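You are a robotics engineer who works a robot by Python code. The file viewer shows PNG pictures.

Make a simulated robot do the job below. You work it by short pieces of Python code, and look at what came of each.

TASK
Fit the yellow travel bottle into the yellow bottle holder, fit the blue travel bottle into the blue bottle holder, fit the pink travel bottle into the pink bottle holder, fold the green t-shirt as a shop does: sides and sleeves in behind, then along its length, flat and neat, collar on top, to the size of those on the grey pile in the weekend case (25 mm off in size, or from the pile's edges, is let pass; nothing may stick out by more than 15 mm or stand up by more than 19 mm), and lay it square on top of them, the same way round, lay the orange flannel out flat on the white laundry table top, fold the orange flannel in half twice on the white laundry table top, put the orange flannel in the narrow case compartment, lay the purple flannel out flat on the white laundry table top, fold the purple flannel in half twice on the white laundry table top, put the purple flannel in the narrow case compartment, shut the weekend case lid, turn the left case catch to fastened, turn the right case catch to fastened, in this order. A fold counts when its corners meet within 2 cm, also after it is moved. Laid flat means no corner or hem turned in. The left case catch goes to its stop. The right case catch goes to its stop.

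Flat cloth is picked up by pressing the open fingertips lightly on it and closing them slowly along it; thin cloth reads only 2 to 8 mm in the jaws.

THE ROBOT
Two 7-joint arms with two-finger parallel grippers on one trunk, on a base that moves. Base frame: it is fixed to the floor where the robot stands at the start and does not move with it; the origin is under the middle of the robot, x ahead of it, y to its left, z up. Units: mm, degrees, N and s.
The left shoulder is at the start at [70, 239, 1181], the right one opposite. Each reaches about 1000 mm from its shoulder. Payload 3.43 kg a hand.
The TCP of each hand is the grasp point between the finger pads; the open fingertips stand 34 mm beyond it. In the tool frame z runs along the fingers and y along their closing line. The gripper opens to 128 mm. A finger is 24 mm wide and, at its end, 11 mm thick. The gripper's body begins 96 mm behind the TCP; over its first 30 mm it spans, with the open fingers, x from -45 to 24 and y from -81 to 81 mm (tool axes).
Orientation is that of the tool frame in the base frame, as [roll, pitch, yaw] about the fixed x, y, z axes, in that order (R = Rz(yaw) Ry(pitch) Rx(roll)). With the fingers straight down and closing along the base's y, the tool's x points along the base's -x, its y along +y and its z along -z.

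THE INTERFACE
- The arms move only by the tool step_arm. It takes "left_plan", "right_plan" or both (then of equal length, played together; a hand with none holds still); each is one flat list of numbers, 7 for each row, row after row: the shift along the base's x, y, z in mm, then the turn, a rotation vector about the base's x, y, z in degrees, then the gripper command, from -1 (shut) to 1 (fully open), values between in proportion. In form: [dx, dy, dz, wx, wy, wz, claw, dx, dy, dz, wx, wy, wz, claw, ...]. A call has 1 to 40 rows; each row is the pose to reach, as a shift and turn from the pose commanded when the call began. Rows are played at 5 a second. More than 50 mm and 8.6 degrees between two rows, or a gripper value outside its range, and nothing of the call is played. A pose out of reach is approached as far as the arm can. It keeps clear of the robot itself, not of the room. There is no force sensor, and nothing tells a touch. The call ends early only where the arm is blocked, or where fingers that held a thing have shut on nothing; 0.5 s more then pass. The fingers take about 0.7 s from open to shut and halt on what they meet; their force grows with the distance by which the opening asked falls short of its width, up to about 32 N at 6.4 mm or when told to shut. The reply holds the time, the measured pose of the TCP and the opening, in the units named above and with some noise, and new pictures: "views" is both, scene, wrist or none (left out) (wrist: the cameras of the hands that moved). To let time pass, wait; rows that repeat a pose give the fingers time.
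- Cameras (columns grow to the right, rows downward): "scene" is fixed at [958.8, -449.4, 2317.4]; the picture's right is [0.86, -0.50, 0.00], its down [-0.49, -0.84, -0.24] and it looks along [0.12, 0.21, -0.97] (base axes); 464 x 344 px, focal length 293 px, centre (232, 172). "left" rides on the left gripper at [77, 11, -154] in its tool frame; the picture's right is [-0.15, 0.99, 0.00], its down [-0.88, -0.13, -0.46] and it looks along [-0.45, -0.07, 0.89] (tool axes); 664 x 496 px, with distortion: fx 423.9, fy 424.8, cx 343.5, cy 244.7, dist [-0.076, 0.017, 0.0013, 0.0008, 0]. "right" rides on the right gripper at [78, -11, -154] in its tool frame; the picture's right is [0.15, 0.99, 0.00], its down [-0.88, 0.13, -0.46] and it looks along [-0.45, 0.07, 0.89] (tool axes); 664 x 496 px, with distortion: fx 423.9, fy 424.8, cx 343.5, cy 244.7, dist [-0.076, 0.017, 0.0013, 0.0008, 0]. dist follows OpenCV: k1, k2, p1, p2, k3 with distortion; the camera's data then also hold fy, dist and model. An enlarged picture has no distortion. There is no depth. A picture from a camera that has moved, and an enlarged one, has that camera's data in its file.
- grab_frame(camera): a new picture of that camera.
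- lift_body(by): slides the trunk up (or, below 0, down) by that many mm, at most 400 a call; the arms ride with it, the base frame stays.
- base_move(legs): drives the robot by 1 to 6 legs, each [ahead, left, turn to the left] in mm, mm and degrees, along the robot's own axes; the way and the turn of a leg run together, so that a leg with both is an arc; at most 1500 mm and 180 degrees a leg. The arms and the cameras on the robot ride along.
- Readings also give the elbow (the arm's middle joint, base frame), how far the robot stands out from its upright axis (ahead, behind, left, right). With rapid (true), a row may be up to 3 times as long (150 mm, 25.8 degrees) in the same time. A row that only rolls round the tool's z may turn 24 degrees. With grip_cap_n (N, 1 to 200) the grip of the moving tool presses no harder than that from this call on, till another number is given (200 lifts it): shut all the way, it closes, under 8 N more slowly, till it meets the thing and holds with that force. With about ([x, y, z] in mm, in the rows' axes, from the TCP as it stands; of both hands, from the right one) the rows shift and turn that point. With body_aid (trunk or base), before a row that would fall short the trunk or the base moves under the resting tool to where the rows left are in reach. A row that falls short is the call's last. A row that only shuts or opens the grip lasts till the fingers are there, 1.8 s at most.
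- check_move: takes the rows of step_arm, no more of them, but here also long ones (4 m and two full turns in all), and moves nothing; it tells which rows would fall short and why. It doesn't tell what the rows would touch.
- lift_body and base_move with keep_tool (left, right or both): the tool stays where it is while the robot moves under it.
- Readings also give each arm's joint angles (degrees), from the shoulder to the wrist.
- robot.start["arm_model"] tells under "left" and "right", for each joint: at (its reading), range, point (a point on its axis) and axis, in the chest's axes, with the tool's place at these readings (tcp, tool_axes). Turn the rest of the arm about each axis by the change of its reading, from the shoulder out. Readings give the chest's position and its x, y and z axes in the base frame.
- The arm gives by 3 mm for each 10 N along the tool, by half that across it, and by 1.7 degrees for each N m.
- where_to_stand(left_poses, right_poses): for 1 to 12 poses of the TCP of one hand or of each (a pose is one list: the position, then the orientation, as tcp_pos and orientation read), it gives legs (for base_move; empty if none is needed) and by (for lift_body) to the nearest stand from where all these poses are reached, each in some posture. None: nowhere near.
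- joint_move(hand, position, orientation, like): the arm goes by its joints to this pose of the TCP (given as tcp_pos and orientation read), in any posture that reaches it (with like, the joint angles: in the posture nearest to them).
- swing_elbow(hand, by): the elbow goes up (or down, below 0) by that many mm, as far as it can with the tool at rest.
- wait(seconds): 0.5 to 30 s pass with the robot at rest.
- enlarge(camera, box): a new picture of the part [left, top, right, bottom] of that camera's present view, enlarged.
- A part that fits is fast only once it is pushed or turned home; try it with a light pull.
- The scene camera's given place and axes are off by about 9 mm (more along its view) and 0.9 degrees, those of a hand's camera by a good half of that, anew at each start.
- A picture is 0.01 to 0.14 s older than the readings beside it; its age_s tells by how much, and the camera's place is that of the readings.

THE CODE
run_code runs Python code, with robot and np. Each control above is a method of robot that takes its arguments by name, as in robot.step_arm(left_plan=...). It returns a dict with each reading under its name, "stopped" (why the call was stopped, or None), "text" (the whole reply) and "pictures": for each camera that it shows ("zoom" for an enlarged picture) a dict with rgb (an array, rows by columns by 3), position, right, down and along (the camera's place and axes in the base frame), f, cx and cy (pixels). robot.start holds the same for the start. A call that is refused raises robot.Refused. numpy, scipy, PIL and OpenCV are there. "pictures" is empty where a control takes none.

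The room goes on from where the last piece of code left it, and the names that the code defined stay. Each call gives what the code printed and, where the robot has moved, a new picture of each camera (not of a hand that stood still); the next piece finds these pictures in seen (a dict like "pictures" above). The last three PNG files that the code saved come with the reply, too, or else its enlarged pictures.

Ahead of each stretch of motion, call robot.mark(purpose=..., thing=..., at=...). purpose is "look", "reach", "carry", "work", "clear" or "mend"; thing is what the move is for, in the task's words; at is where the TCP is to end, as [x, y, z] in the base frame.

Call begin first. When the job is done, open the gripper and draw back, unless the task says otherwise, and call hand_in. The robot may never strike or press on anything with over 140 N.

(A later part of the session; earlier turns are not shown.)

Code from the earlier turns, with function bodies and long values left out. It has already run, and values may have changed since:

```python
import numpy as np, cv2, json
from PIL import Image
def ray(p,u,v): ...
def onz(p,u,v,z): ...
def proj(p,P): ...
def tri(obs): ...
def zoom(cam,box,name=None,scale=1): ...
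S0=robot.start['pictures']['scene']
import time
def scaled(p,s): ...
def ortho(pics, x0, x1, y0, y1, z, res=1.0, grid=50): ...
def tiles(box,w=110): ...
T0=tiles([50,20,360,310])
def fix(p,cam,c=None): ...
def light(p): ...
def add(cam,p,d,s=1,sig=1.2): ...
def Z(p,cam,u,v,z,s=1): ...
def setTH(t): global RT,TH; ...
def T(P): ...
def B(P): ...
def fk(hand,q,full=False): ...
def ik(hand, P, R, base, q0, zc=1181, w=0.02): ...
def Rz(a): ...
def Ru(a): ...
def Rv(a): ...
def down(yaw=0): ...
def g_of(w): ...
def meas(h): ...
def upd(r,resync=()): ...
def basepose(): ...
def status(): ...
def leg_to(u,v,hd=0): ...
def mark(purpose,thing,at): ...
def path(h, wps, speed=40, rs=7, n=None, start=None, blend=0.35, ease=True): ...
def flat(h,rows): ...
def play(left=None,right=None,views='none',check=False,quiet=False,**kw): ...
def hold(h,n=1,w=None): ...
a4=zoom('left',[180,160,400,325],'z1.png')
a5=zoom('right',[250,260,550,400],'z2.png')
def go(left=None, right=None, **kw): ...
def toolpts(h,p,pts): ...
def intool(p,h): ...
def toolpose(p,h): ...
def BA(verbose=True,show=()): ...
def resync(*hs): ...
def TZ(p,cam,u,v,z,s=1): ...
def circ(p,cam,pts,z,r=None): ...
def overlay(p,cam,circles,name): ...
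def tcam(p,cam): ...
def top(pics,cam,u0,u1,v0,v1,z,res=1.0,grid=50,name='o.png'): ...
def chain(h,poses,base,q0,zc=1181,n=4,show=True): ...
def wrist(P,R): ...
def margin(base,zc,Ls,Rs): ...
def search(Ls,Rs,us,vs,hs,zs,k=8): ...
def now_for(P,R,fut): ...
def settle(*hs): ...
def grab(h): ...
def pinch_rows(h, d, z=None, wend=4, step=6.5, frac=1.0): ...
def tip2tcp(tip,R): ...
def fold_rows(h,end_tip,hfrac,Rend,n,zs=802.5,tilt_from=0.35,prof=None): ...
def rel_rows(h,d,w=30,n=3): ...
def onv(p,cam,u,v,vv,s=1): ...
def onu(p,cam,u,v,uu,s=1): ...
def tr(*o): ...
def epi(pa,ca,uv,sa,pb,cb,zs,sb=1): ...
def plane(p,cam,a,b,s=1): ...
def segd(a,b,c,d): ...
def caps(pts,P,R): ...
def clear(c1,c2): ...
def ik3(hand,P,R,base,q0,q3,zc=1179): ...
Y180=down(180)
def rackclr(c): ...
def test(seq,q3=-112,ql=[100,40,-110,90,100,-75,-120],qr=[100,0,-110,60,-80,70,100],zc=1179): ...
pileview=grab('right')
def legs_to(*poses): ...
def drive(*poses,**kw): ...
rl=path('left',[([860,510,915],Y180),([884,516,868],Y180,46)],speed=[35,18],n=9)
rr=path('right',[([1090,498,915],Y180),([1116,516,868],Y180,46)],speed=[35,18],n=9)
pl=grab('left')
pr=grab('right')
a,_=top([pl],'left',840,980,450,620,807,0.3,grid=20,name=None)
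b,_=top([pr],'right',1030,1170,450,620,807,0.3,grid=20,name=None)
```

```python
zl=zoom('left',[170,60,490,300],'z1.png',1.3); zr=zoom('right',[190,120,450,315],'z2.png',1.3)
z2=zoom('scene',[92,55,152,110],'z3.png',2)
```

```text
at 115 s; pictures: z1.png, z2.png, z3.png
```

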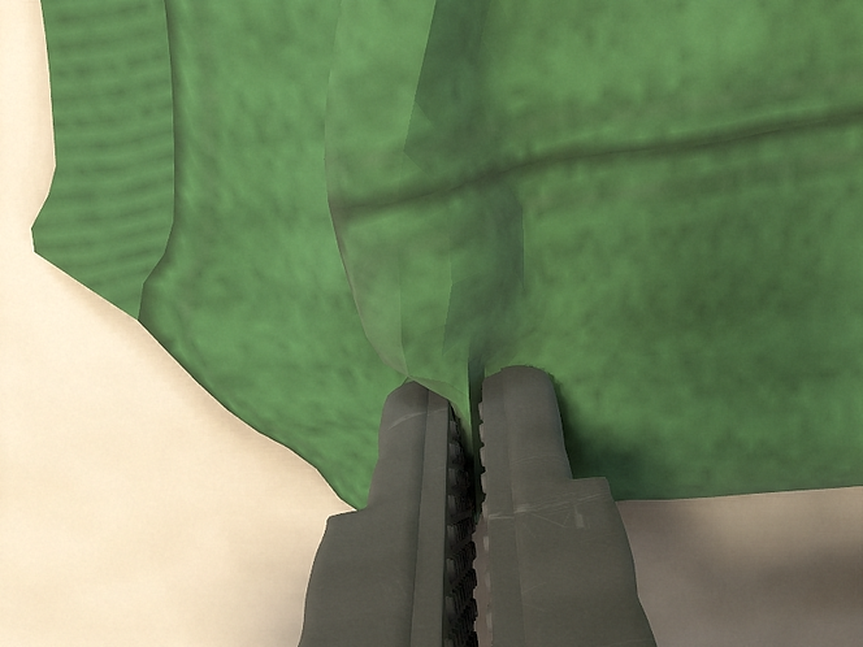

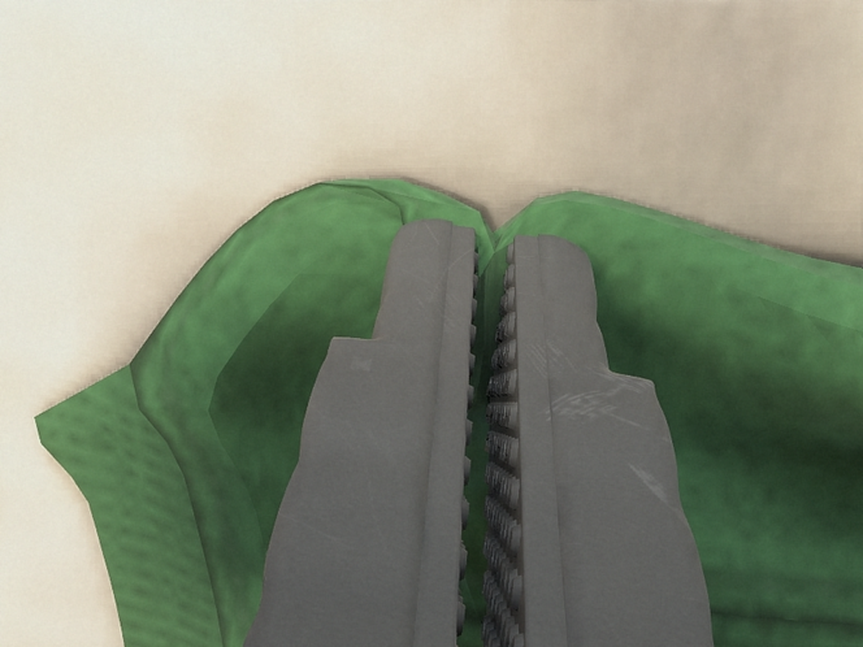

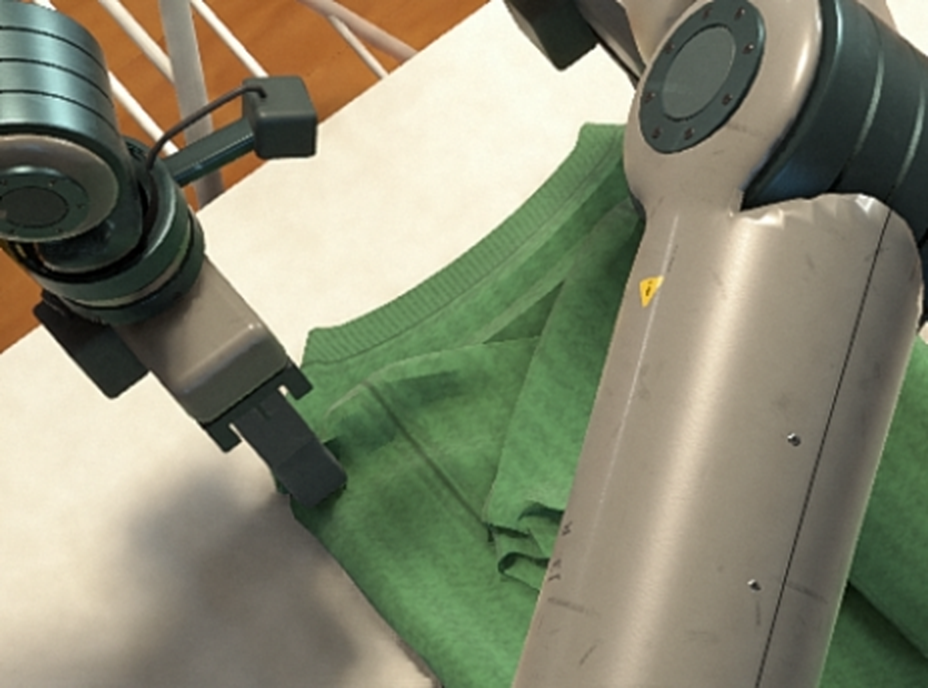

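```python
mark('work','green t-shirt',[886,492,985])
go(left=path('left',[([884,495,900],),([884,492,985],)],speed=[14,22],n=10),right=path('right',[([1125,495,900],),([1125,492,985],)],speed=[14,22],n=10))
z2=zoom('scene',[70,25,210,190],'z3.png',2)
TT=tiles([100,90,240,200]); top(TT,'scene',800,1200,-150,400,806,0.8,name='z1.png');
```

```text
left P [885.4 492.2 984.3] d [ 1.4  0.2 -0.7] dR [-0.1  0.2 -0. ] w 3.6 q [  95.   15.  -91.   92.   95.  -90. -154.] el [ 565.7  609.1 1218. ]
right P [1124.2  492.2  984.6] d [-0.8  0.2 -0.4] dR [ 0.   0.2 -0. ] w 3.6 q [ 108.   20. -121.   64.  -64.   76.   87.] el [1075.6  158.6 1291. ]
t 117.7 base [502.2  28.3  50.5] chest z 1180.3 stopped None
at 118 s; pictures: scene, right, left, z3.png, z1.png
```

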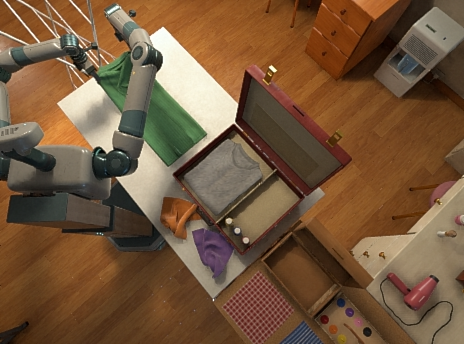

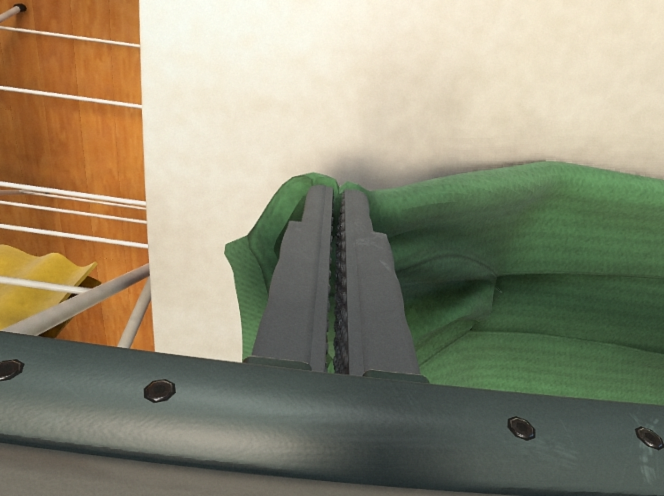

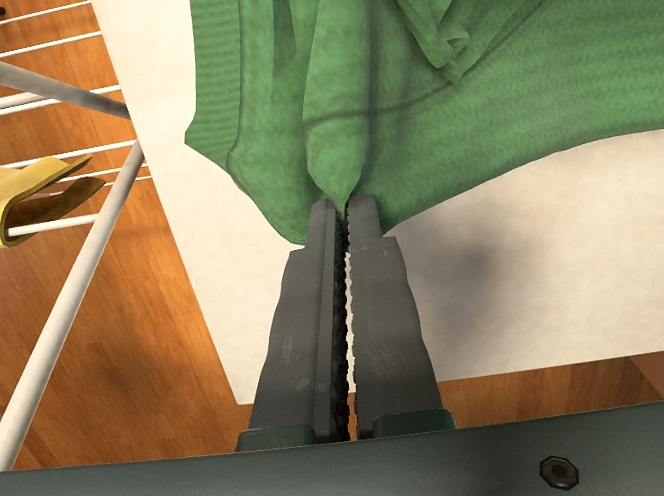

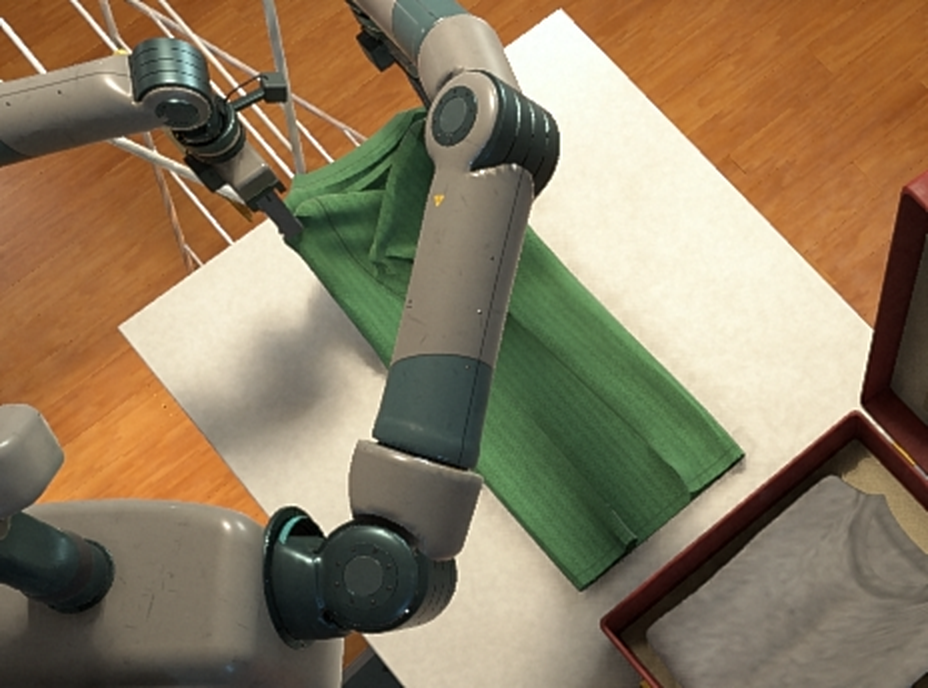

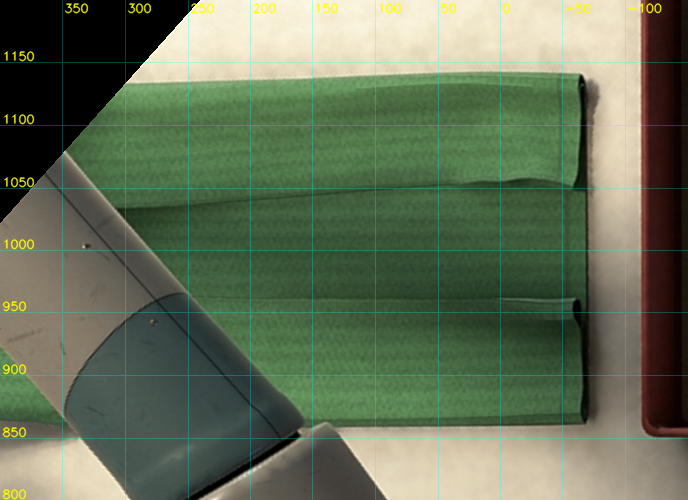

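```python
mark('work','green t-shirt',[884,0,856])
go(left=path('left',[([882,484,1010],)],speed=12,n=3),right=path('right',[([1123,484,1010],)],speed=12,n=3),quiet=True)
b=basepose()
drive((b[0],b[1]-315,b[2]))
z2=zoom('scene',[70,25,240,200],'z3.png',2)
TT=tiles([100,90,240,200]); top(TT,'scene',800,1200,-150,400,806,0.8,name='z1.png');
```

```text
left settled [ 883.6  169.4 1009.5]
right settled [1123.4  169.8 1009.6]
left P [ 884.5  169.9 1009.4] d [ 0.9  0.5 -0.1] dR [-0.2 -0.   0.1] w 3.6 q [  97.   15.  -89.   93.   97.  -92. -152.] el [ 568.1  291.8 1232. ]
right P [1122.7  170.  1009.2] d [-0.7  0.2 -0.4] dR [-0.1  0.   0. ] w 3.6 q [ 110.   21. -120.   66.  -63.   78.   88.] el [1077.6 -165.8 1306. ]
t 122.3 base [ 503.  -287.4   50.7] chest z 1180.3 stopped None
at 123 s; pictures: scene, right, left, z3.png, z1.png
```

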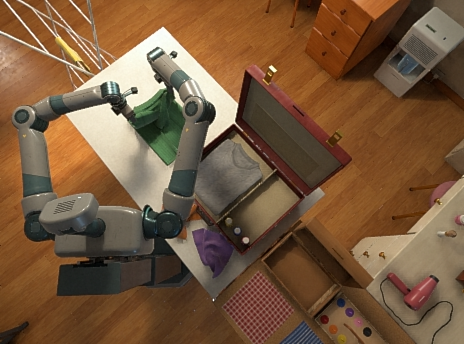

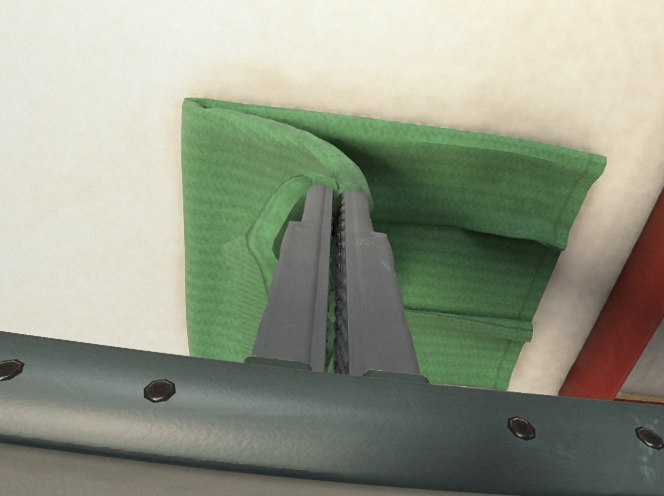

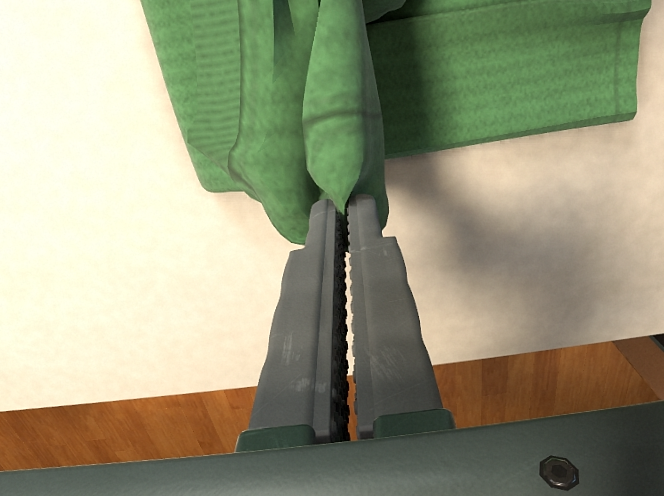

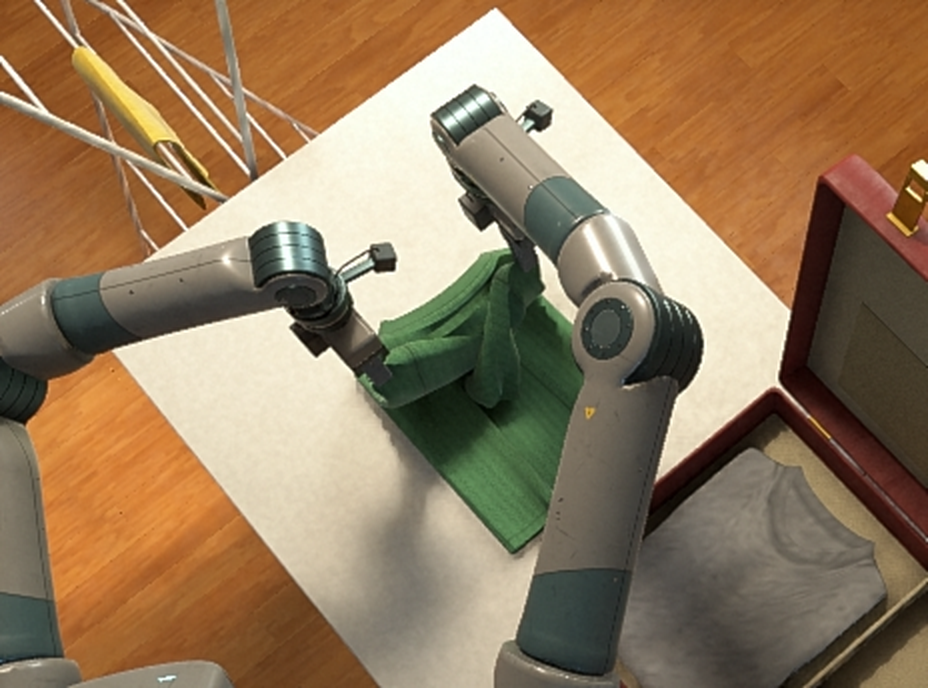

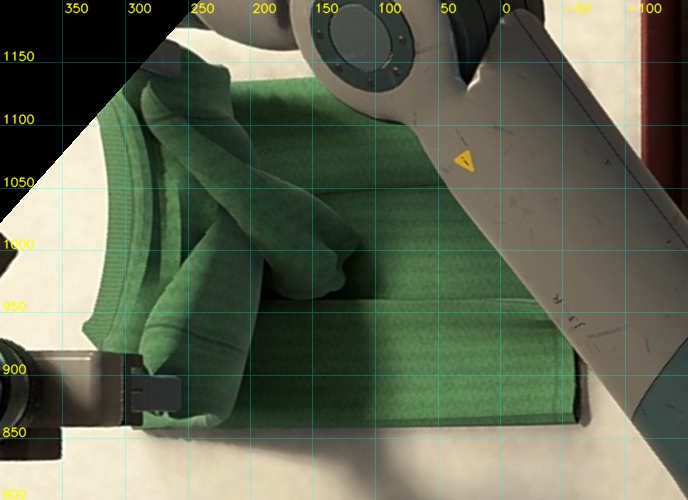

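```python
z2=zoom('scene',[130,82,195,140],'z1.png',2)
zl=zoom('left',[200,0,560,200],'z2.png',1.3)
pl=grab('left'); pr=grab('right')
a,_=top([pl],'left',830,1160,-120,330,806,0.8,name=None); b,_=top([pr],'right',830,1160,-120,330,806,0.8,name=None)
Image.fromarray(np.hstack([a,b])).save('z3.png')
```

```text
at 123 s; pictures: z1.png, z2.png, z3.png
```

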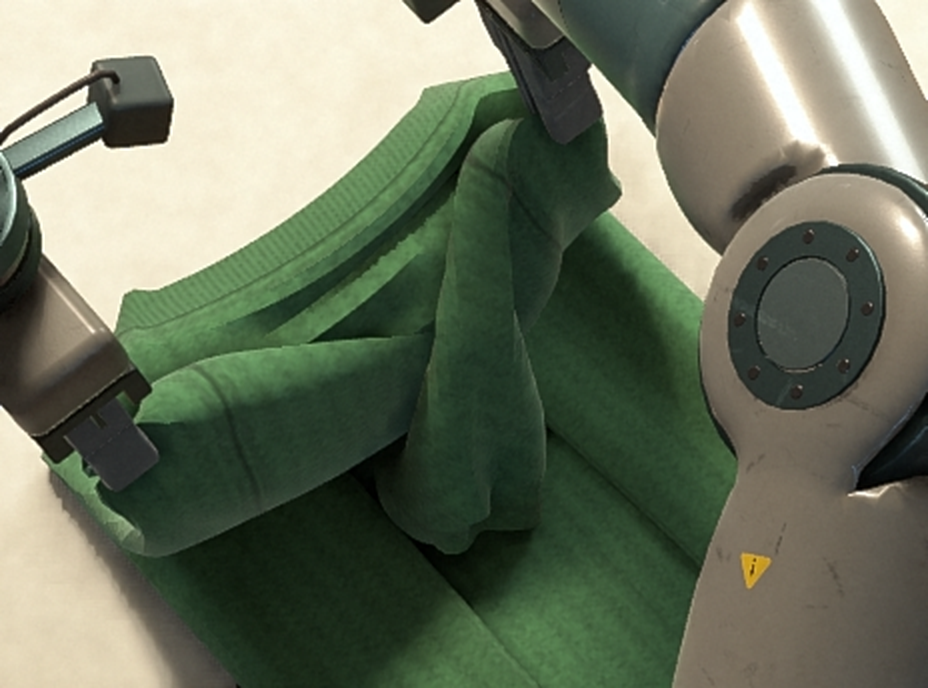

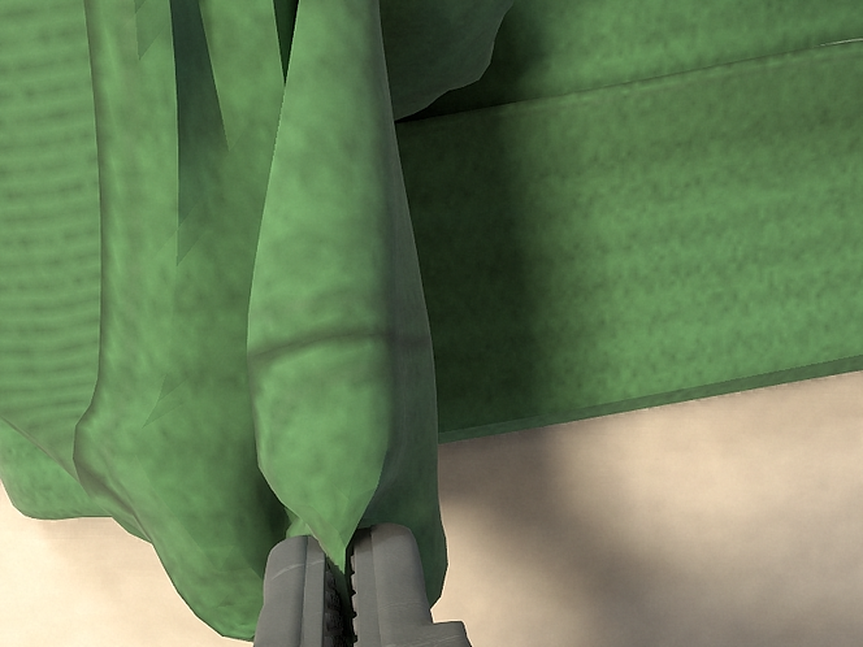

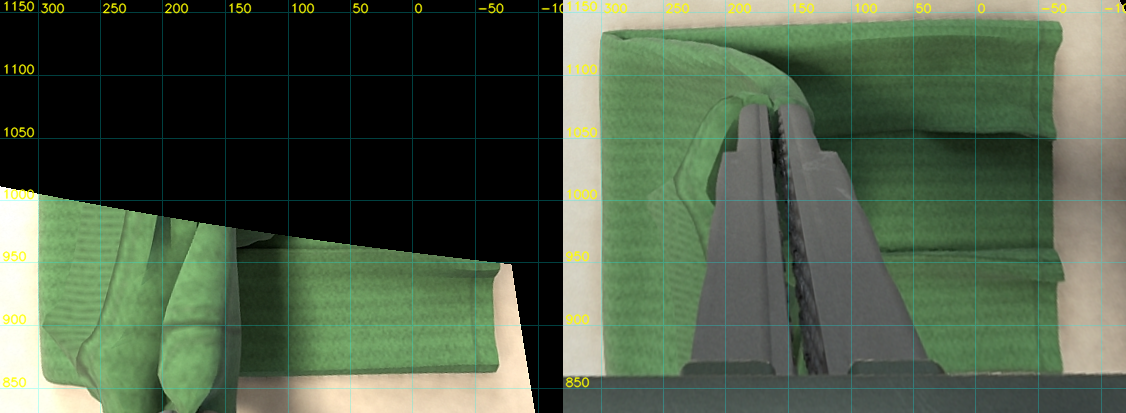

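```python
def tips_path(h,wps,**kw):
    return path(h,[(tip2tcp(w[0],w[1]),w[1])+tuple(w[2:]) for w in wps],**kw)
def lay(h,u):
    return tips_path(h,[([u,105,922],Ru(8)@Y180),([u,40,860],Ru(16)@Y180),([u,-2,828],Ru(20)@Y180)],speed=[24,22,14],n=12)
go(left=lay('left',883),right=lay('right',1122))
z2=zoom('scene',[130,82,215,175],'z1.png',2)
pl=grab('left'); pr=grab('right')
a,_=top([pl],'left',830,1160,-120,330,815,0.8,name=None); b,_=top([pr],'right',830,1160,-120,330,815,0.8,name=None)
Image.fromarray(np.hstack([a,b])).save('z3.png')
```

```text
left P [883.6 -13.4 860.2] d [0.6 0.2 0.3] dR [-0.2  0.  -0. ] w 3.6 q [  90.   -9. -105.  104.   77.  -94. -116.] el [ 702.6  180.4 1170. ]
right P [1120.8  -13.9  859.8] d [-1.2 -0.2 -0.1] dR [-0.1  0.2 -0.2] w 3.6 q [ 102.   56. -122.  111.  -98.   48.  108.] el [1158.9 -404.8 1218. ]
t 125.6 base [ 503.1 -287.3   50.7] chest z 1179.4 stopped None
at 126 s; pictures: scene, right, left, z1.png, z3.png
```

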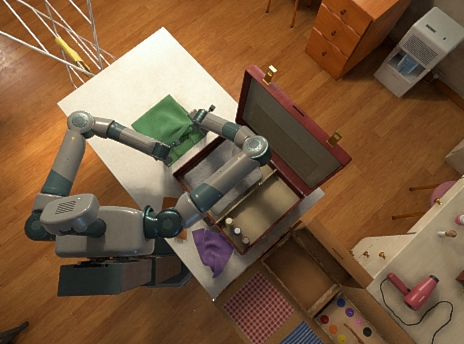

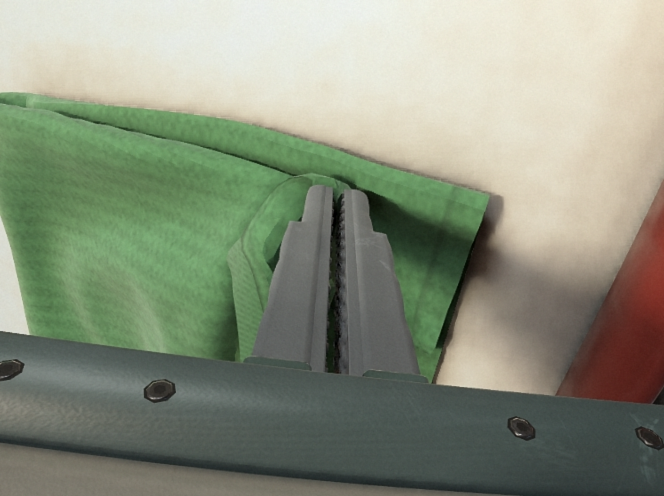

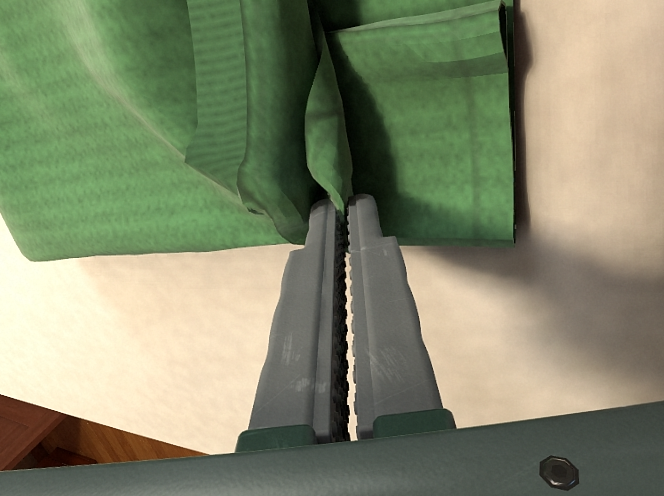

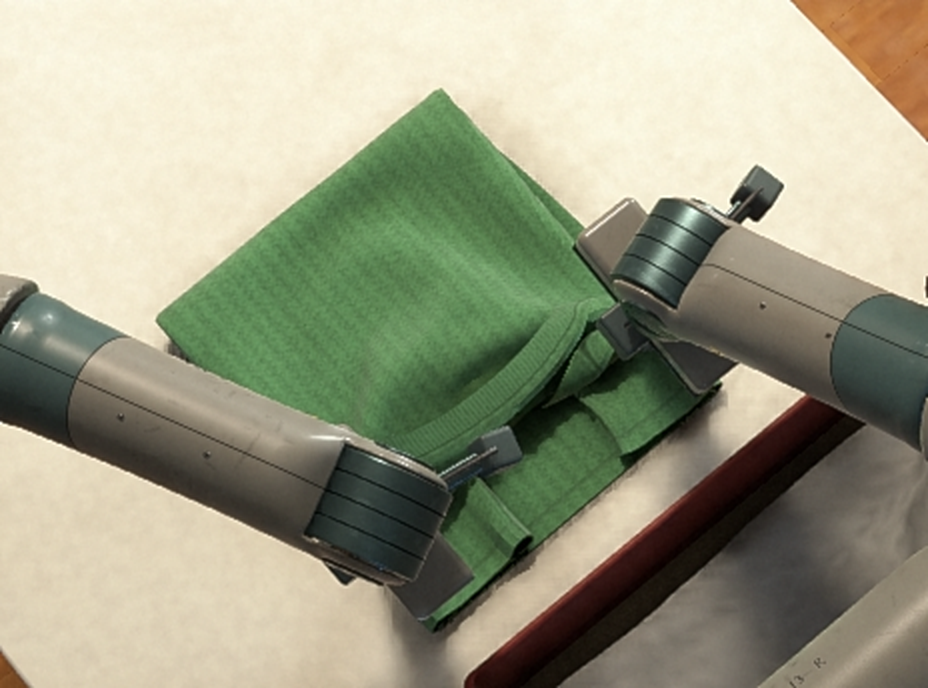

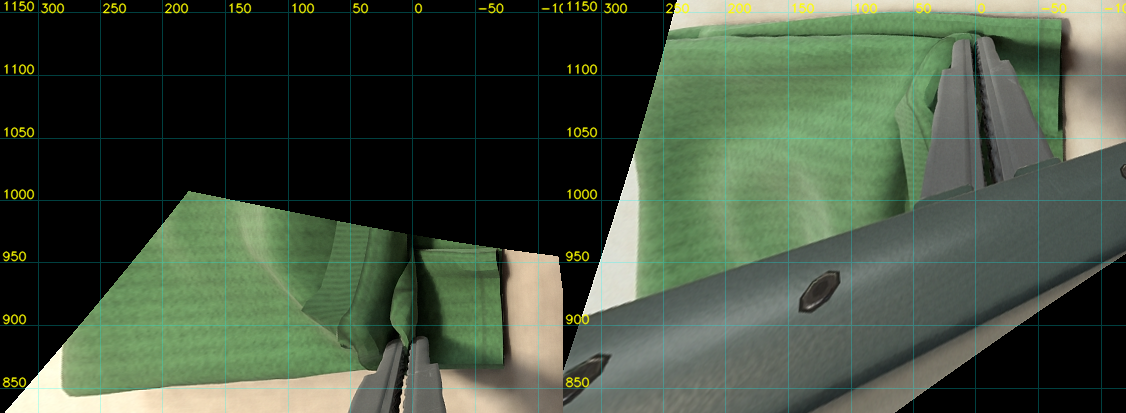

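```python
mark('clear','green t-shirt',[883,-70,890])
def strokes(h,u):
    r0=tips_path(h,[([u,-17,827],Ru(22)@Y180,34)],n=3,ease=False); r0=[(p,R,34.) for p,R,w in r0]
    r1=tips_path(h,[([u,-50,824],Ru(15)@Y180),([u,-78,826],Ru(6)@Y180),([u,-82,860],Y180)],speed=[9,10,16],n=10,start=r0[-1])
    return r0+r1
go(left=strokes('left',885),right=strokes('right',1120))
z2=zoom('scene',[130,82,215,175],'z1.png',2)
pl=grab('left'); pr=grab('right')
a,_=top([pl],'left',830,1160,-120,330,815,0.8,name=None); b,_=top([pr],'right',830,1160,-120,330,815,0.8,name=None)
Image.fromarray(np.hstack([a,b])).save('z3.png')
```

```text
left P [885.  -81.6 894. ] d [0.  0.4 0. ] dR [-0.2 -0.1  0.1] w 33.6 q [  86.   -6.  -94.  106.   85.  -87. -119.] el [ 688.2  196.2 1149. ]
right P [1119.5  -82.7  893.5] d [-0.5 -0.7 -0.5] dR [-0.  -0.1 -0. ] w 33.6 q [ 106.   56. -120.  112.  -88.   71.  104.] el [1156.3 -402.3 1240. ]
t 130.4 base [ 503.1 -287.3   50.7] chest z 1180.9 stopped None
at 130 s; pictures: scene, right, left, z1.png, z3.png
```

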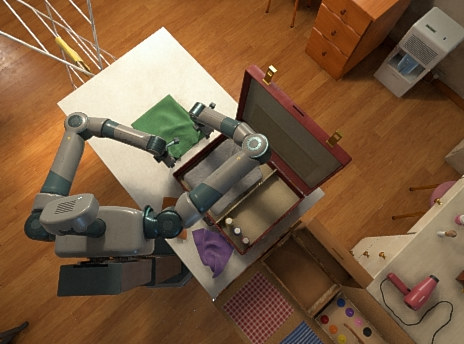

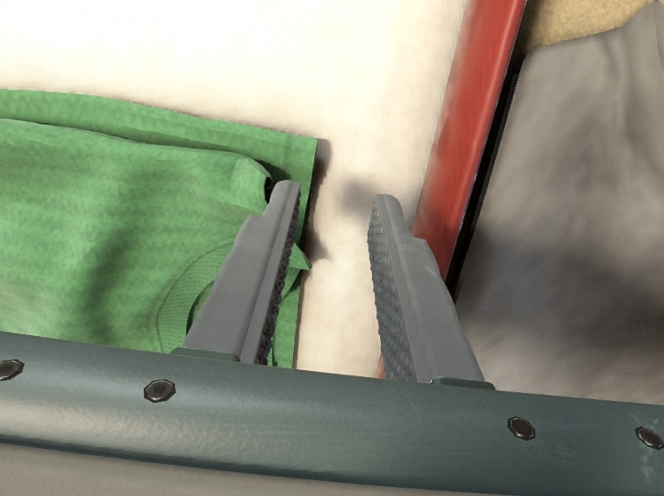

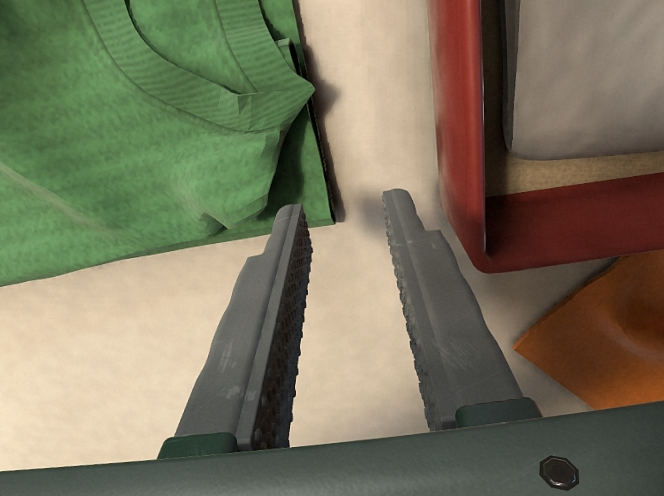

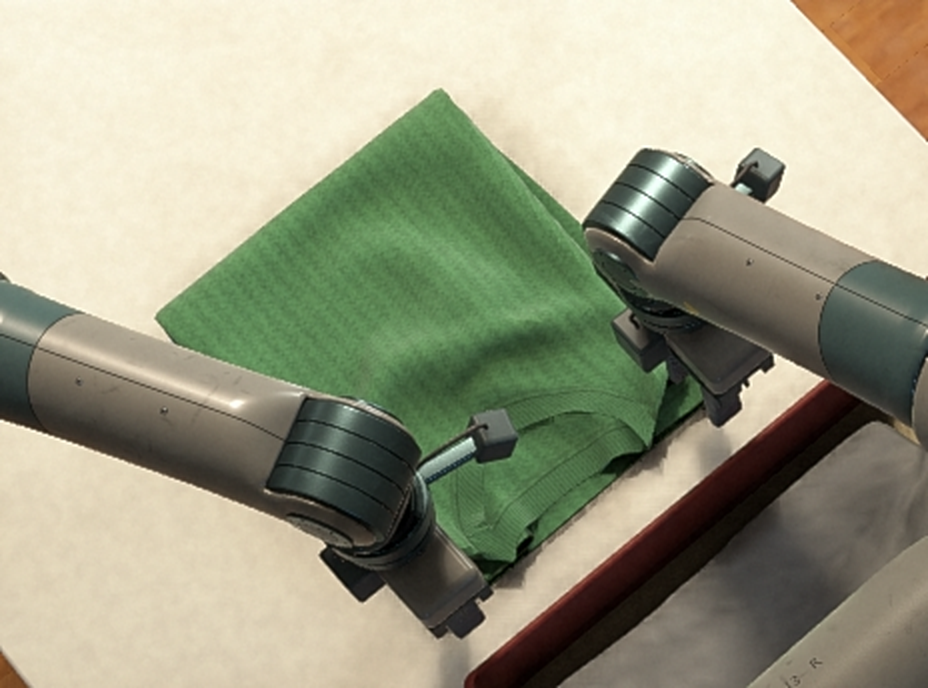

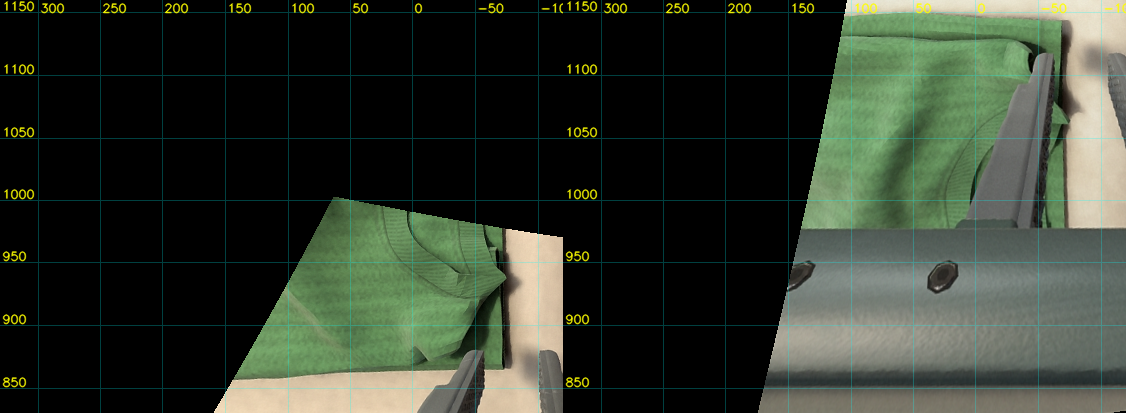

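```python
def prep(raw,s1=0.8,s2=5):
    g=np.log(raw.astype(np.float32).sum(2)+30)
    return cv2.GaussianBlur(g,(0,0),s1)-cv2.GaussianBlur(g,(0,0),s2)
def sweep(views,u0,u1,v0,v1,zs,res=1.0,win=7,mask=None):
    # views: list of lists of table-frame pictures
    sc=[]
    for z in zs:
        ims=[];ms=[]
        for vw in views:
            raw=ortho(vw,u0,u1,v0,v1,z,res,0)[1]
            m=raw.sum(2)>10
            if mask is not None: m&=mask(raw)
            m=cv2.erode(m.astype(np.uint8),np.ones((5,5),np.uint8)).astype(np.float32)
            ims.append(np.clip(prep(raw,0.9/res,4/res),-0.06,0.06)*m); ms.append(m)
        G=lambda x: cv2.GaussianBlur(x,(0,0),win/res); tot=0;wt=0
        for i in range(len(ims)):
            for j in range(i):
                m=ms[i]*ms[j]; a=ims[i]*m;b=ims[j]*m; w=(G(m)>0.5)*1.0
                tot=tot+w*G(a*b)/np.sqrt(G(a*a)*G(b*b)+1e-12); wt=wt+w
        sc.append(tot/np.maximum(wt,1))
    sc=np.array(sc); return np.array(zs)[sc.argmax(0)],sc.max(0)
green=lambda r:(r[...,1].astype(int)>r[...,0].astype(int)+12)&(r[...,1].astype(int)>r[...,2].astype(int)+12)
def showh(H,S,u0,u1,v0,v1,res,zmin,zmax,thr=0.35,name='z1.png',k=2,step=25):
    im=cv2.applyColorMap(np.clip((H-zmin)/(zmax-zmin)*255,0,255).astype(np.uint8),cv2.COLORMAP_TURBO)[...,::-1].copy(); im[S<thr]=40
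    im=cv2.resize(im,None,fx=k,fy=k,interpolation=cv2.INTER_NEAREST)
    for u in np.arange(np.ceil(u0/step)*step+step,u1,step):
        for v in np.arange(np.ceil(v0/step)*step+step,v1,step):
            r=int((u1-u)/res);c=int((v1-v)/res)
            if r<H.shape[0] and c<H.shape[1] and S[r,c]>=thr: cv2.putText(im,str(int(H[r,c]-800)),(c*k-8,r*k+4),cv2.FONT_HERSHEY_SIMPLEX,0.42,(255,255,255) if H[r,c]<zmin+0.2*(zmax-zmin) else (0,0,0),1,cv2.LINE_AA)
    for u in np.arange(np.ceil(u0/50)*50,u1,50): cv2.putText(im,str(int(u)),(0,int((u1-u)/res*k)+4),cv2.FONT_HERSHEY_SIMPLEX,0.4,(255,255,0),1)
    for v in np.arange(np.ceil(v0/50)*50,v1,50): cv2.putText(im,str(int(v)),(int((v1-v)/res*k)-10,10),cv2.FONT_HERSHEY_SIMPLEX,0.4,(255,255,0),1)
    Image.fromarray(im).save(name)
def stiles(u0,u1,v0,v1,z=810,w=78):
    uv=proj(fix(S0,'scene'),B([[u,v,z] for u in (u0,u1) for v in (v0,v1)]))
    return tiles([max(0,uv[:,0].min()-2),max(0,uv[:,1].min()-2),min(464,uv[:,0].max()+2),min(344,uv[:,1].max()+2)],w)
t0=time.time()
TS=stiles(840,1160,-100,290)
V=[[tcam(p,'scene') for p in TS],[tcam(grab('left'),'left')],[tcam(grab('right'),'right')]]
H,S=sweep(V,830,1170,-110,300,np.arange(800,866,1.5),1.0,7,green)
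showh(H,S,830,1170,-110,300,1.0,800,860); print(time.time()-t0)
```

```text
4.32233738899231
at 130 s; pictures: z1.png
```

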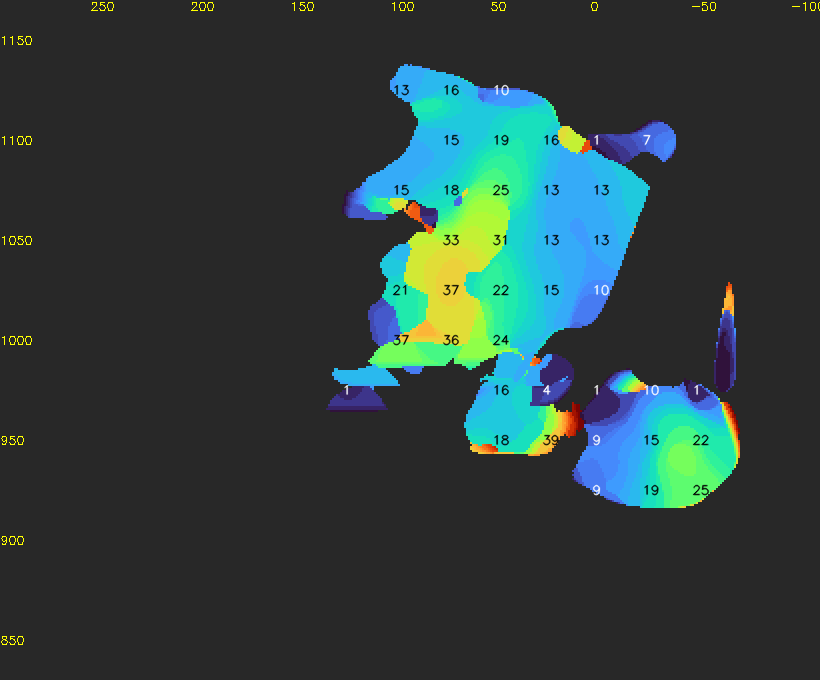

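```python
zl=zoom('left',[120,20,400,270],'z2.png',1.2); zr=zoom('right',[130,100,370,330],'z3.png',1.2)
grey=lambda r:(np.abs(r[...,1].astype(int)-r[...,0].astype(int))<22)&(np.abs(r[...,2].astype(int)-r[...,0].astype(int))<32)
TP=stiles(870,1250,-450,-160)
V=[[tcam(p,'scene') for p in T0],[tcam(pileview,'right')],[tcam(a4,'left')],[tcam(a5,'right')]]
H,S=sweep(V,860,1270,-470,-140,np.arange(803,850,1.5),1.0,10,grey)
showh(H,S,860,1270,-470,-140,1.0,800,860,0.25)
```

```text
at 130 s; pictures: z2.png, z3.png, z1.png
```

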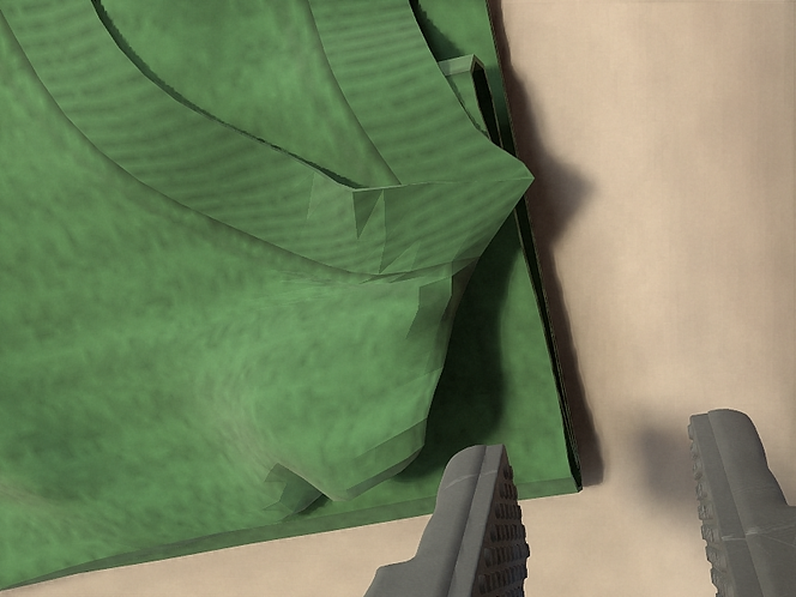

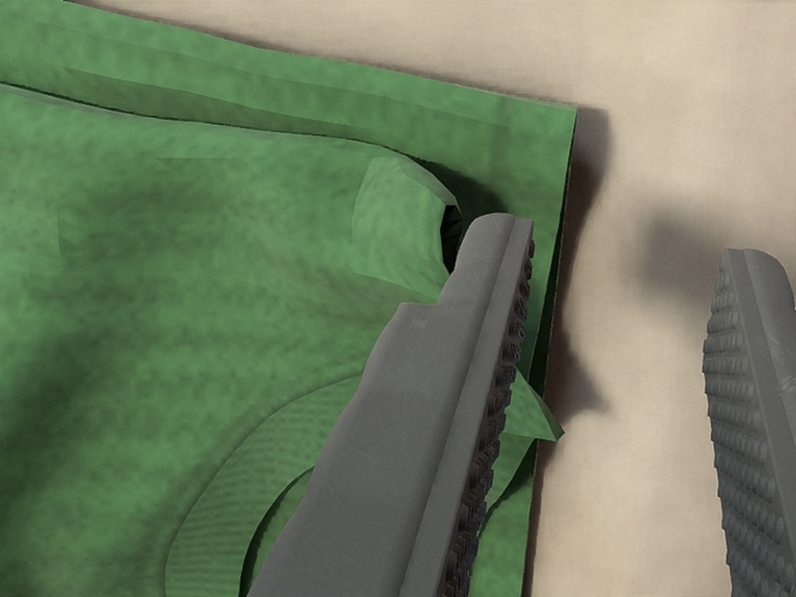

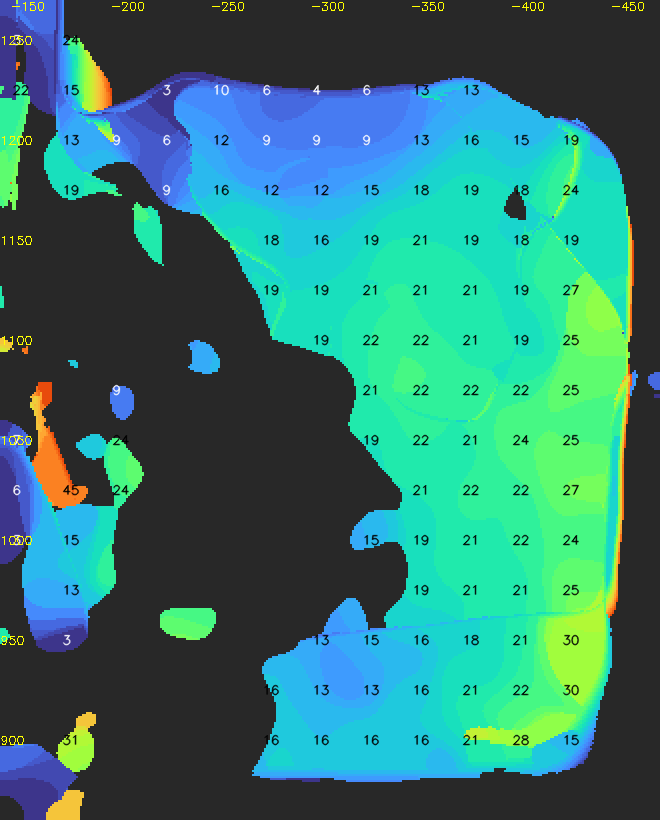

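```python
Y270=down(-90)
for b in ((480,200,-5),(490,230,-12),(470,170,-15)):
    print(b)
    test([(b,(1108,255,880),Ru(-10)@Y180,(872,255,880),Ru(-10)@Y180),(b,(1108,255,838),Ru(-25)@Y180,(872,255,838),Ru(-25)@Y180),
          (b,(1108,200,1020),Ru(-10)@Y180,(872,200,1020),Ru(-10)@Y180),(b,(1108,120,1190),Y180,(872,120,1190),Y180),
          (b,(1073,203,1240),down(225),(907,37,1240),down(225)),(b,(990,238,1250),Y270,(990,2,1250),Y270)],ql=[100,40,-110,90,100,-75,-120])
b=(520,-302,0); print(b)
test([(b,(1030,-184,1250),Y270,(1030,-420,1250),Y270),(b,(1235,-184,1190),Y270,(1235,-420,1190),Y270),(b,(1080,-184,1010),Y270,(1080,-420,1010),Y270),(b,(920,-184,860),Rv(-15)@Y270,(920,-420,860),Rv(-15)@Y270)],ql=[120,10,-110,90,120,-75,-20],qr=[120,10,-110,90,-60,75,-20])
```

```text
(480, 200, -5)
   [  97.   30. -112.   97.   98.  -62. -111.] 0 [ 971.  586. 1218.] | [ 100.   -6. -110.  112.  -84.   76.  110.] 0 [ 953.   -5. 1245.] clr 81 rack 44
   [  91.   36. -112.   98.  101.  -46. -121.] 0 [ 954.  629. 1175.] | [  90.  -13. -110.  101.  -86.   94.  109.] 0 [ 950.   46. 1167.] clr 81 rack 1
   [ 112.   23. -112.   94.  114.  -67. -112.] 0 [ 963.  539. 1320.] | [ 124.    2. -110.  119.  -64.   69.   99.] 0 [ 891.  -57. 1411.] clr 81 rack 91
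   [ 125.    5. -112.   69.  129.  -88. -118.] 0 [ 927.  406. 1419.] | [ 143.   21. -110.  119.  -43.   73.   76.] 0 [ 770. -193. 1504.] clr 75 rack 206
   [ 133.   15. -112.   81.  132.  -90.  -73.] 0 [ 895.  490. 1456.] | [ 144.   31. -110.  112.  -45.   85.   21.] 0 [ 747. -261. 1481.] clr 80 rack 140
   [ 140.   23. -112.   98.  135.  -86.  -20.] 0 [ 851.  546. 1485.] | [ 137.   31. -110.   98.  -50.   92.  -34.] 0 [ 780. -261. 1454.] clr 81 rack 84
(490, 230, -12)
   [  98.   37. -112.  104.   94.  -62. -103.] 0 [1009.  602. 1217.] | [ 101.   -9. -110.  113.  -85.   75.  106.] 0 [ 933.   -7. 1249.] clr 81 rack 28
   [  91.   43. -112.  105.   94.  -46. -111.] 0 [ 991.  648. 1173.] | [  89.  -16. -110.  102.  -88.   95.  106.] 0 [ 935.   43. 1166.] clr 81 rack -18
   [ 113.   29. -112.  100.  111.  -67. -104.] 0 [1002.  555. 1318.] | [ 126.   -1. -110.  119.  -63.   67.   94.] 0 [ 863.  -52. 1421.] clr 81 rack 75
   [ 126.   11. -112.   76.  128.  -87. -111.] 0 [ 963.  425. 1422.] | [ 144.   19. -110.  117.  -43.   72.   69.] 0 [ 735. -178. 1509.] clr 81 rack 186
   [ 134.   21. -112.   87.  130.  -90.  -65.] 0 [ 933.  510. 1456.] | [ 143.   28. -110.  110.  -44.   84.   14.] 0 [ 713. -240. 1487.] clr 80 rack 120
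   [ 142.   27. -112.  103.  135.  -87.  -13.] 0 [ 893.  562. 1482.] | [ 136.   26. -110.   95.  -49.   91.  -41.] 0 [ 751. -236. 1460.] clr 81 rack 68
(470, 170, -15)
   [  98.   48. -112.  106.   94.  -64. -110.] 0 [ 975.  591. 1210.] | [ 102.  -20. -110.   99.  -80.   74.  100.] 0 [ 894.  -11. 1253.] clr 81 rack 39
   [  91.   54. -112.  105.   98.  -47. -121.] 0 [ 953.  630. 1172.] | [  73.  -21.  -97.   90. -102.  113.   98.] 12 [ 882.    3. 1065.] clr 81 rack 0
   [ 113.   41. -112.  103.  109.  -71. -108.] 0 [ 978.  549. 1302.] | [ 127.  -12. -110.  107.  -57.   67.   87.] 0 [ 830.  -48. 1422.] clr 81 rack 81
   [ 126.   22. -112.   82.  124.  -89. -112.] 0 [ 959.  423. 1414.] | [ 144.    7. -110.  108.  -39.   69.   66.] 0 [ 722. -168. 1521.] clr 81 rack 207
   [ 134.   32. -112.   91.  127.  -94.  -67.] 0 [ 924.  504. 1436.] | [ 142.   16. -110.  102.  -41.   81.   12.] 0 [ 708. -235. 1506.] clr 80 rack 126
   [ 142.   38. -112.  106.  131.  -92.  -14.] 0 [ 884.  557. 1452.] | [ 135.   15. -110.   87.  -46.   88.  -42.] 0 [ 749. -234. 1474.] clr 81 rack 73
(520, -302, 0)
   [ 140.   27. -112.   99.  133.  -88.  -27.] 0 [ 855.  105. 1474.] | [ 138.   28. -110.   99.  -48.   89.  -26.] 0 [ 860. -712. 1468.] clr 81 rack 525
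   [ 120.   14. -112.   59.  122.  -94.  -50.] 0 [ 962.   11. 1383.] | [ 119.   14. -110.   59.  -60.   95.  -49.] 0 [ 964. -616. 1379.] clr 81 rack 619
   [ 114.   29. -112.  108.  107.  -75.  -17.] 0 [ 952.  119. 1325.] | [ 112.   30. -110.  108.  -74.   76.  -17.] 0 [ 954. -726. 1317.] clr 81 rack 511
   [  91.   29. -112.  142.   61.  -83.   28.] 12 [ 981.  117. 1176.] | [  89.   29. -110.  142. -119.   85.   26.] 12 [ 979. -725. 1165.] clr 78 rack 513
at 130 s; pictures: none, as the robot has not moved
```

```python
for b in ((470,130,5),(460,150,8),(450,120,0)):
    print(b)
    test([(b,(1108,255,880),Ru(-10)@Y180,(872,255,880),Ru(-10)@Y180),(b,(1108,255,838),Ru(-25)@Y180,(872,255,838),Ru(-25)@Y180),
          (b,(1108,200,1020),Ru(-10)@Y180,(872,200,1020),Ru(-10)@Y180),(b,(1100,120,1190),Y180,(864,120,1190),Y180),
          (b,(960,238,1250),Y270,(960,2,1250),Y270)],ql=[100,40,-110,90,100,-75,-120])
```

```text
(470, 130, 5)
   [  97.   23. -112.   88.  103.  -63. -124.] 0 [ 911.  550. 1217.] | [ 100.   -5. -110.  108.  -82.   76.  114.] 0 [ 974.    0. 1240.] clr 81 rack 80
   [  91.   28. -112.   87.  111.  -50. -137.] 0 [ 894.  586. 1174.] | [  90.  -12. -110.   95.  -83.   93.  111.] 0 [ 963.   50. 1168.] clr 79 rack 44
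   [ 111.   17. -112.   86.  117.  -68. -124.] 0 [ 906.  504. 1318.] | [ 122.    3. -110.  116.  -63.   71.  105.] 0 [ 928.  -58. 1400.] clr 81 rack 126
   [ 125.   -0. -112.   66.  131.  -88. -127.] 0 [ 877.  374. 1418.] | [ 144.   21. -110.  120.  -43.   72.   86.] 0 [ 820. -205. 1507.] clr 62 rack 255
   [ 141.   21. -112.   98.  136.  -85.  -29.] 0 [ 776.  522. 1491.] | [ 141.   36. -110.  107.  -48.   91.  -21.] 0 [ 818. -304. 1458.] clr 81 rack 108
(460, 150, 8)
   [  96.   16. -112.   82.  106.  -63. -127.] 0 [ 900.  541. 1216.] | [  99.    2. -110.  112.  -84.   77.  115.] 0 [ 982.    1. 1236.] clr 81 rack 89
   [  91.   21. -112.   81.  114.  -50. -139.] 0 [ 886.  580. 1172.] | [  90.   -5. -110.  100.  -84.   93.  113.] 0 [ 973.   53. 1167.] clr 74 rack 50
   [ 110.    9. -112.   79.  120.  -69. -127.] 0 [ 893.  494. 1316.] | [ 121.    9. -110.  120.  -65.   73.  107.] 0 [ 938.  -61. 1390.] clr 78 rack 136
   [ 124.   -8. -112.   56.  132.  -90. -131.] 0 [ 860.  358. 1405.] | [ 143.   27. -110.  122.  -45.   75.   88.] 0 [ 828. -210. 1490.] clr 53 rack 252
   [ 140.   14. -112.   93.  138.  -84.  -32.] 0 [ 763.  513. 1496.] | [ 141.   41. -110.  108.  -50.   94.  -20.] 0 [ 820. -302. 1440.] clr 81 rack 117
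(450, 120, 0)
   [  97.   30. -112.   89.  103.  -63. -125.] 0 [ 906.  547. 1214.] | [ 100.  -10. -110.  100.  -80.   77.  106.] 0 [ 932.  -11. 1240.] clr 81 rack 83
   [  91.   35. -112.   88.  112.  -50. -138.] 0 [ 889.  582. 1173.] | [  89.  -18. -110.   87.  -83.   94.  104.] 0 [ 920.   40. 1166.] clr 76 rack 48
   [ 110.   24. -112.   87.  116.  -70. -124.] 0 [ 904.  504. 1310.] | [ 122.   -3. -110.  108.  -61.   72.   98.] 0 [ 888.  -65. 1396.] clr 81 rack 126
   [ 124.    6. -112.   68.  128.  -89. -126.] 0 [ 882.  378. 1412.] | [ 142.   15. -110.  113.  -43.   72.   80.] 0 [ 787. -199. 1507.] clr 62 rack 252
   [ 140.   27. -112.   99.  133.  -88.  -27.] 0 [ 785.  527. 1474.] | [ 138.   28. -110.   99.  -48.   89.  -26.] 0 [ 790. -290. 1468.] clr 81 rack 103
at 130 s; pictures: none, as the robot has not moved
```

```python
fut=(460,140,5)
Pl,Rl=now_for([1108,275,930],Ru(-8)@Y180,fut); Pr,Rr=now_for([872,275,930],Ru(-8)@Y180,fut); print(Pl,Pr)
mark('reach','green t-shirt',[1108,258,842])
rl=path('left',[([880,20,935],down(195)),(Pl,Rl,54)],speed=38,n=15)
rr=path('right',[([1030,-75,935],down(195)),(Pr,Rr,54)],speed=40,n=15)
go(left=rl,right=rr)
drive(fut)
TS=stiles(840,1160,-100,290); top(TS,'scene',820,1180,-120,320,812,0.5,name='z1.png');
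```

```text
[859.2 270.6 930. ] [694.3 101.8 930. ]
left P [859.5 270.7 930.2] d [0.3 0.  0.2] dR [-0.2 -0.2  0.1] w 54.7 q [  87.   26.  -87.   88.   92.  -84. -123.] el [ 496.  326. 1161.]
right P [694.4 101.6 930.1] d [ 0.2 -0.2  0.1] dR [-0.1 -0.1  0.1] w 54.7 q [ 105.   -4. -107.  107.  -77.   77.  111.] el [ 947.5  -29.9 1281. ]
t 134.9 base [ 503.1 -287.3   50.7] chest z 1179.0 stopped None
left settled [1110.1  273.7  929.7]
right settled [874.8 273.9 929. ]
left P [1110.6  273.8  929.7] d [0.6 0.1 0. ] dR [-0.1  0.   0. ] w 54.7 q [  87.   26.  -87.   88.   92.  -84. -123.] el [ 896.3  571.5 1160. ]
right P [873.8 273.7 929.2] d [-1.  -0.2  0.2] dR [-0.1  0.  -0. ] w 54.7 q [ 105.   -4. -107.  107.  -77.   77.  111.] el [ 958.     0.8 1281. ]
t 138.0 base [460.2 140.8   4.8] chest z 1179.0 stopped None
at 138 s; pictures: scene, right, left, z1.png
```

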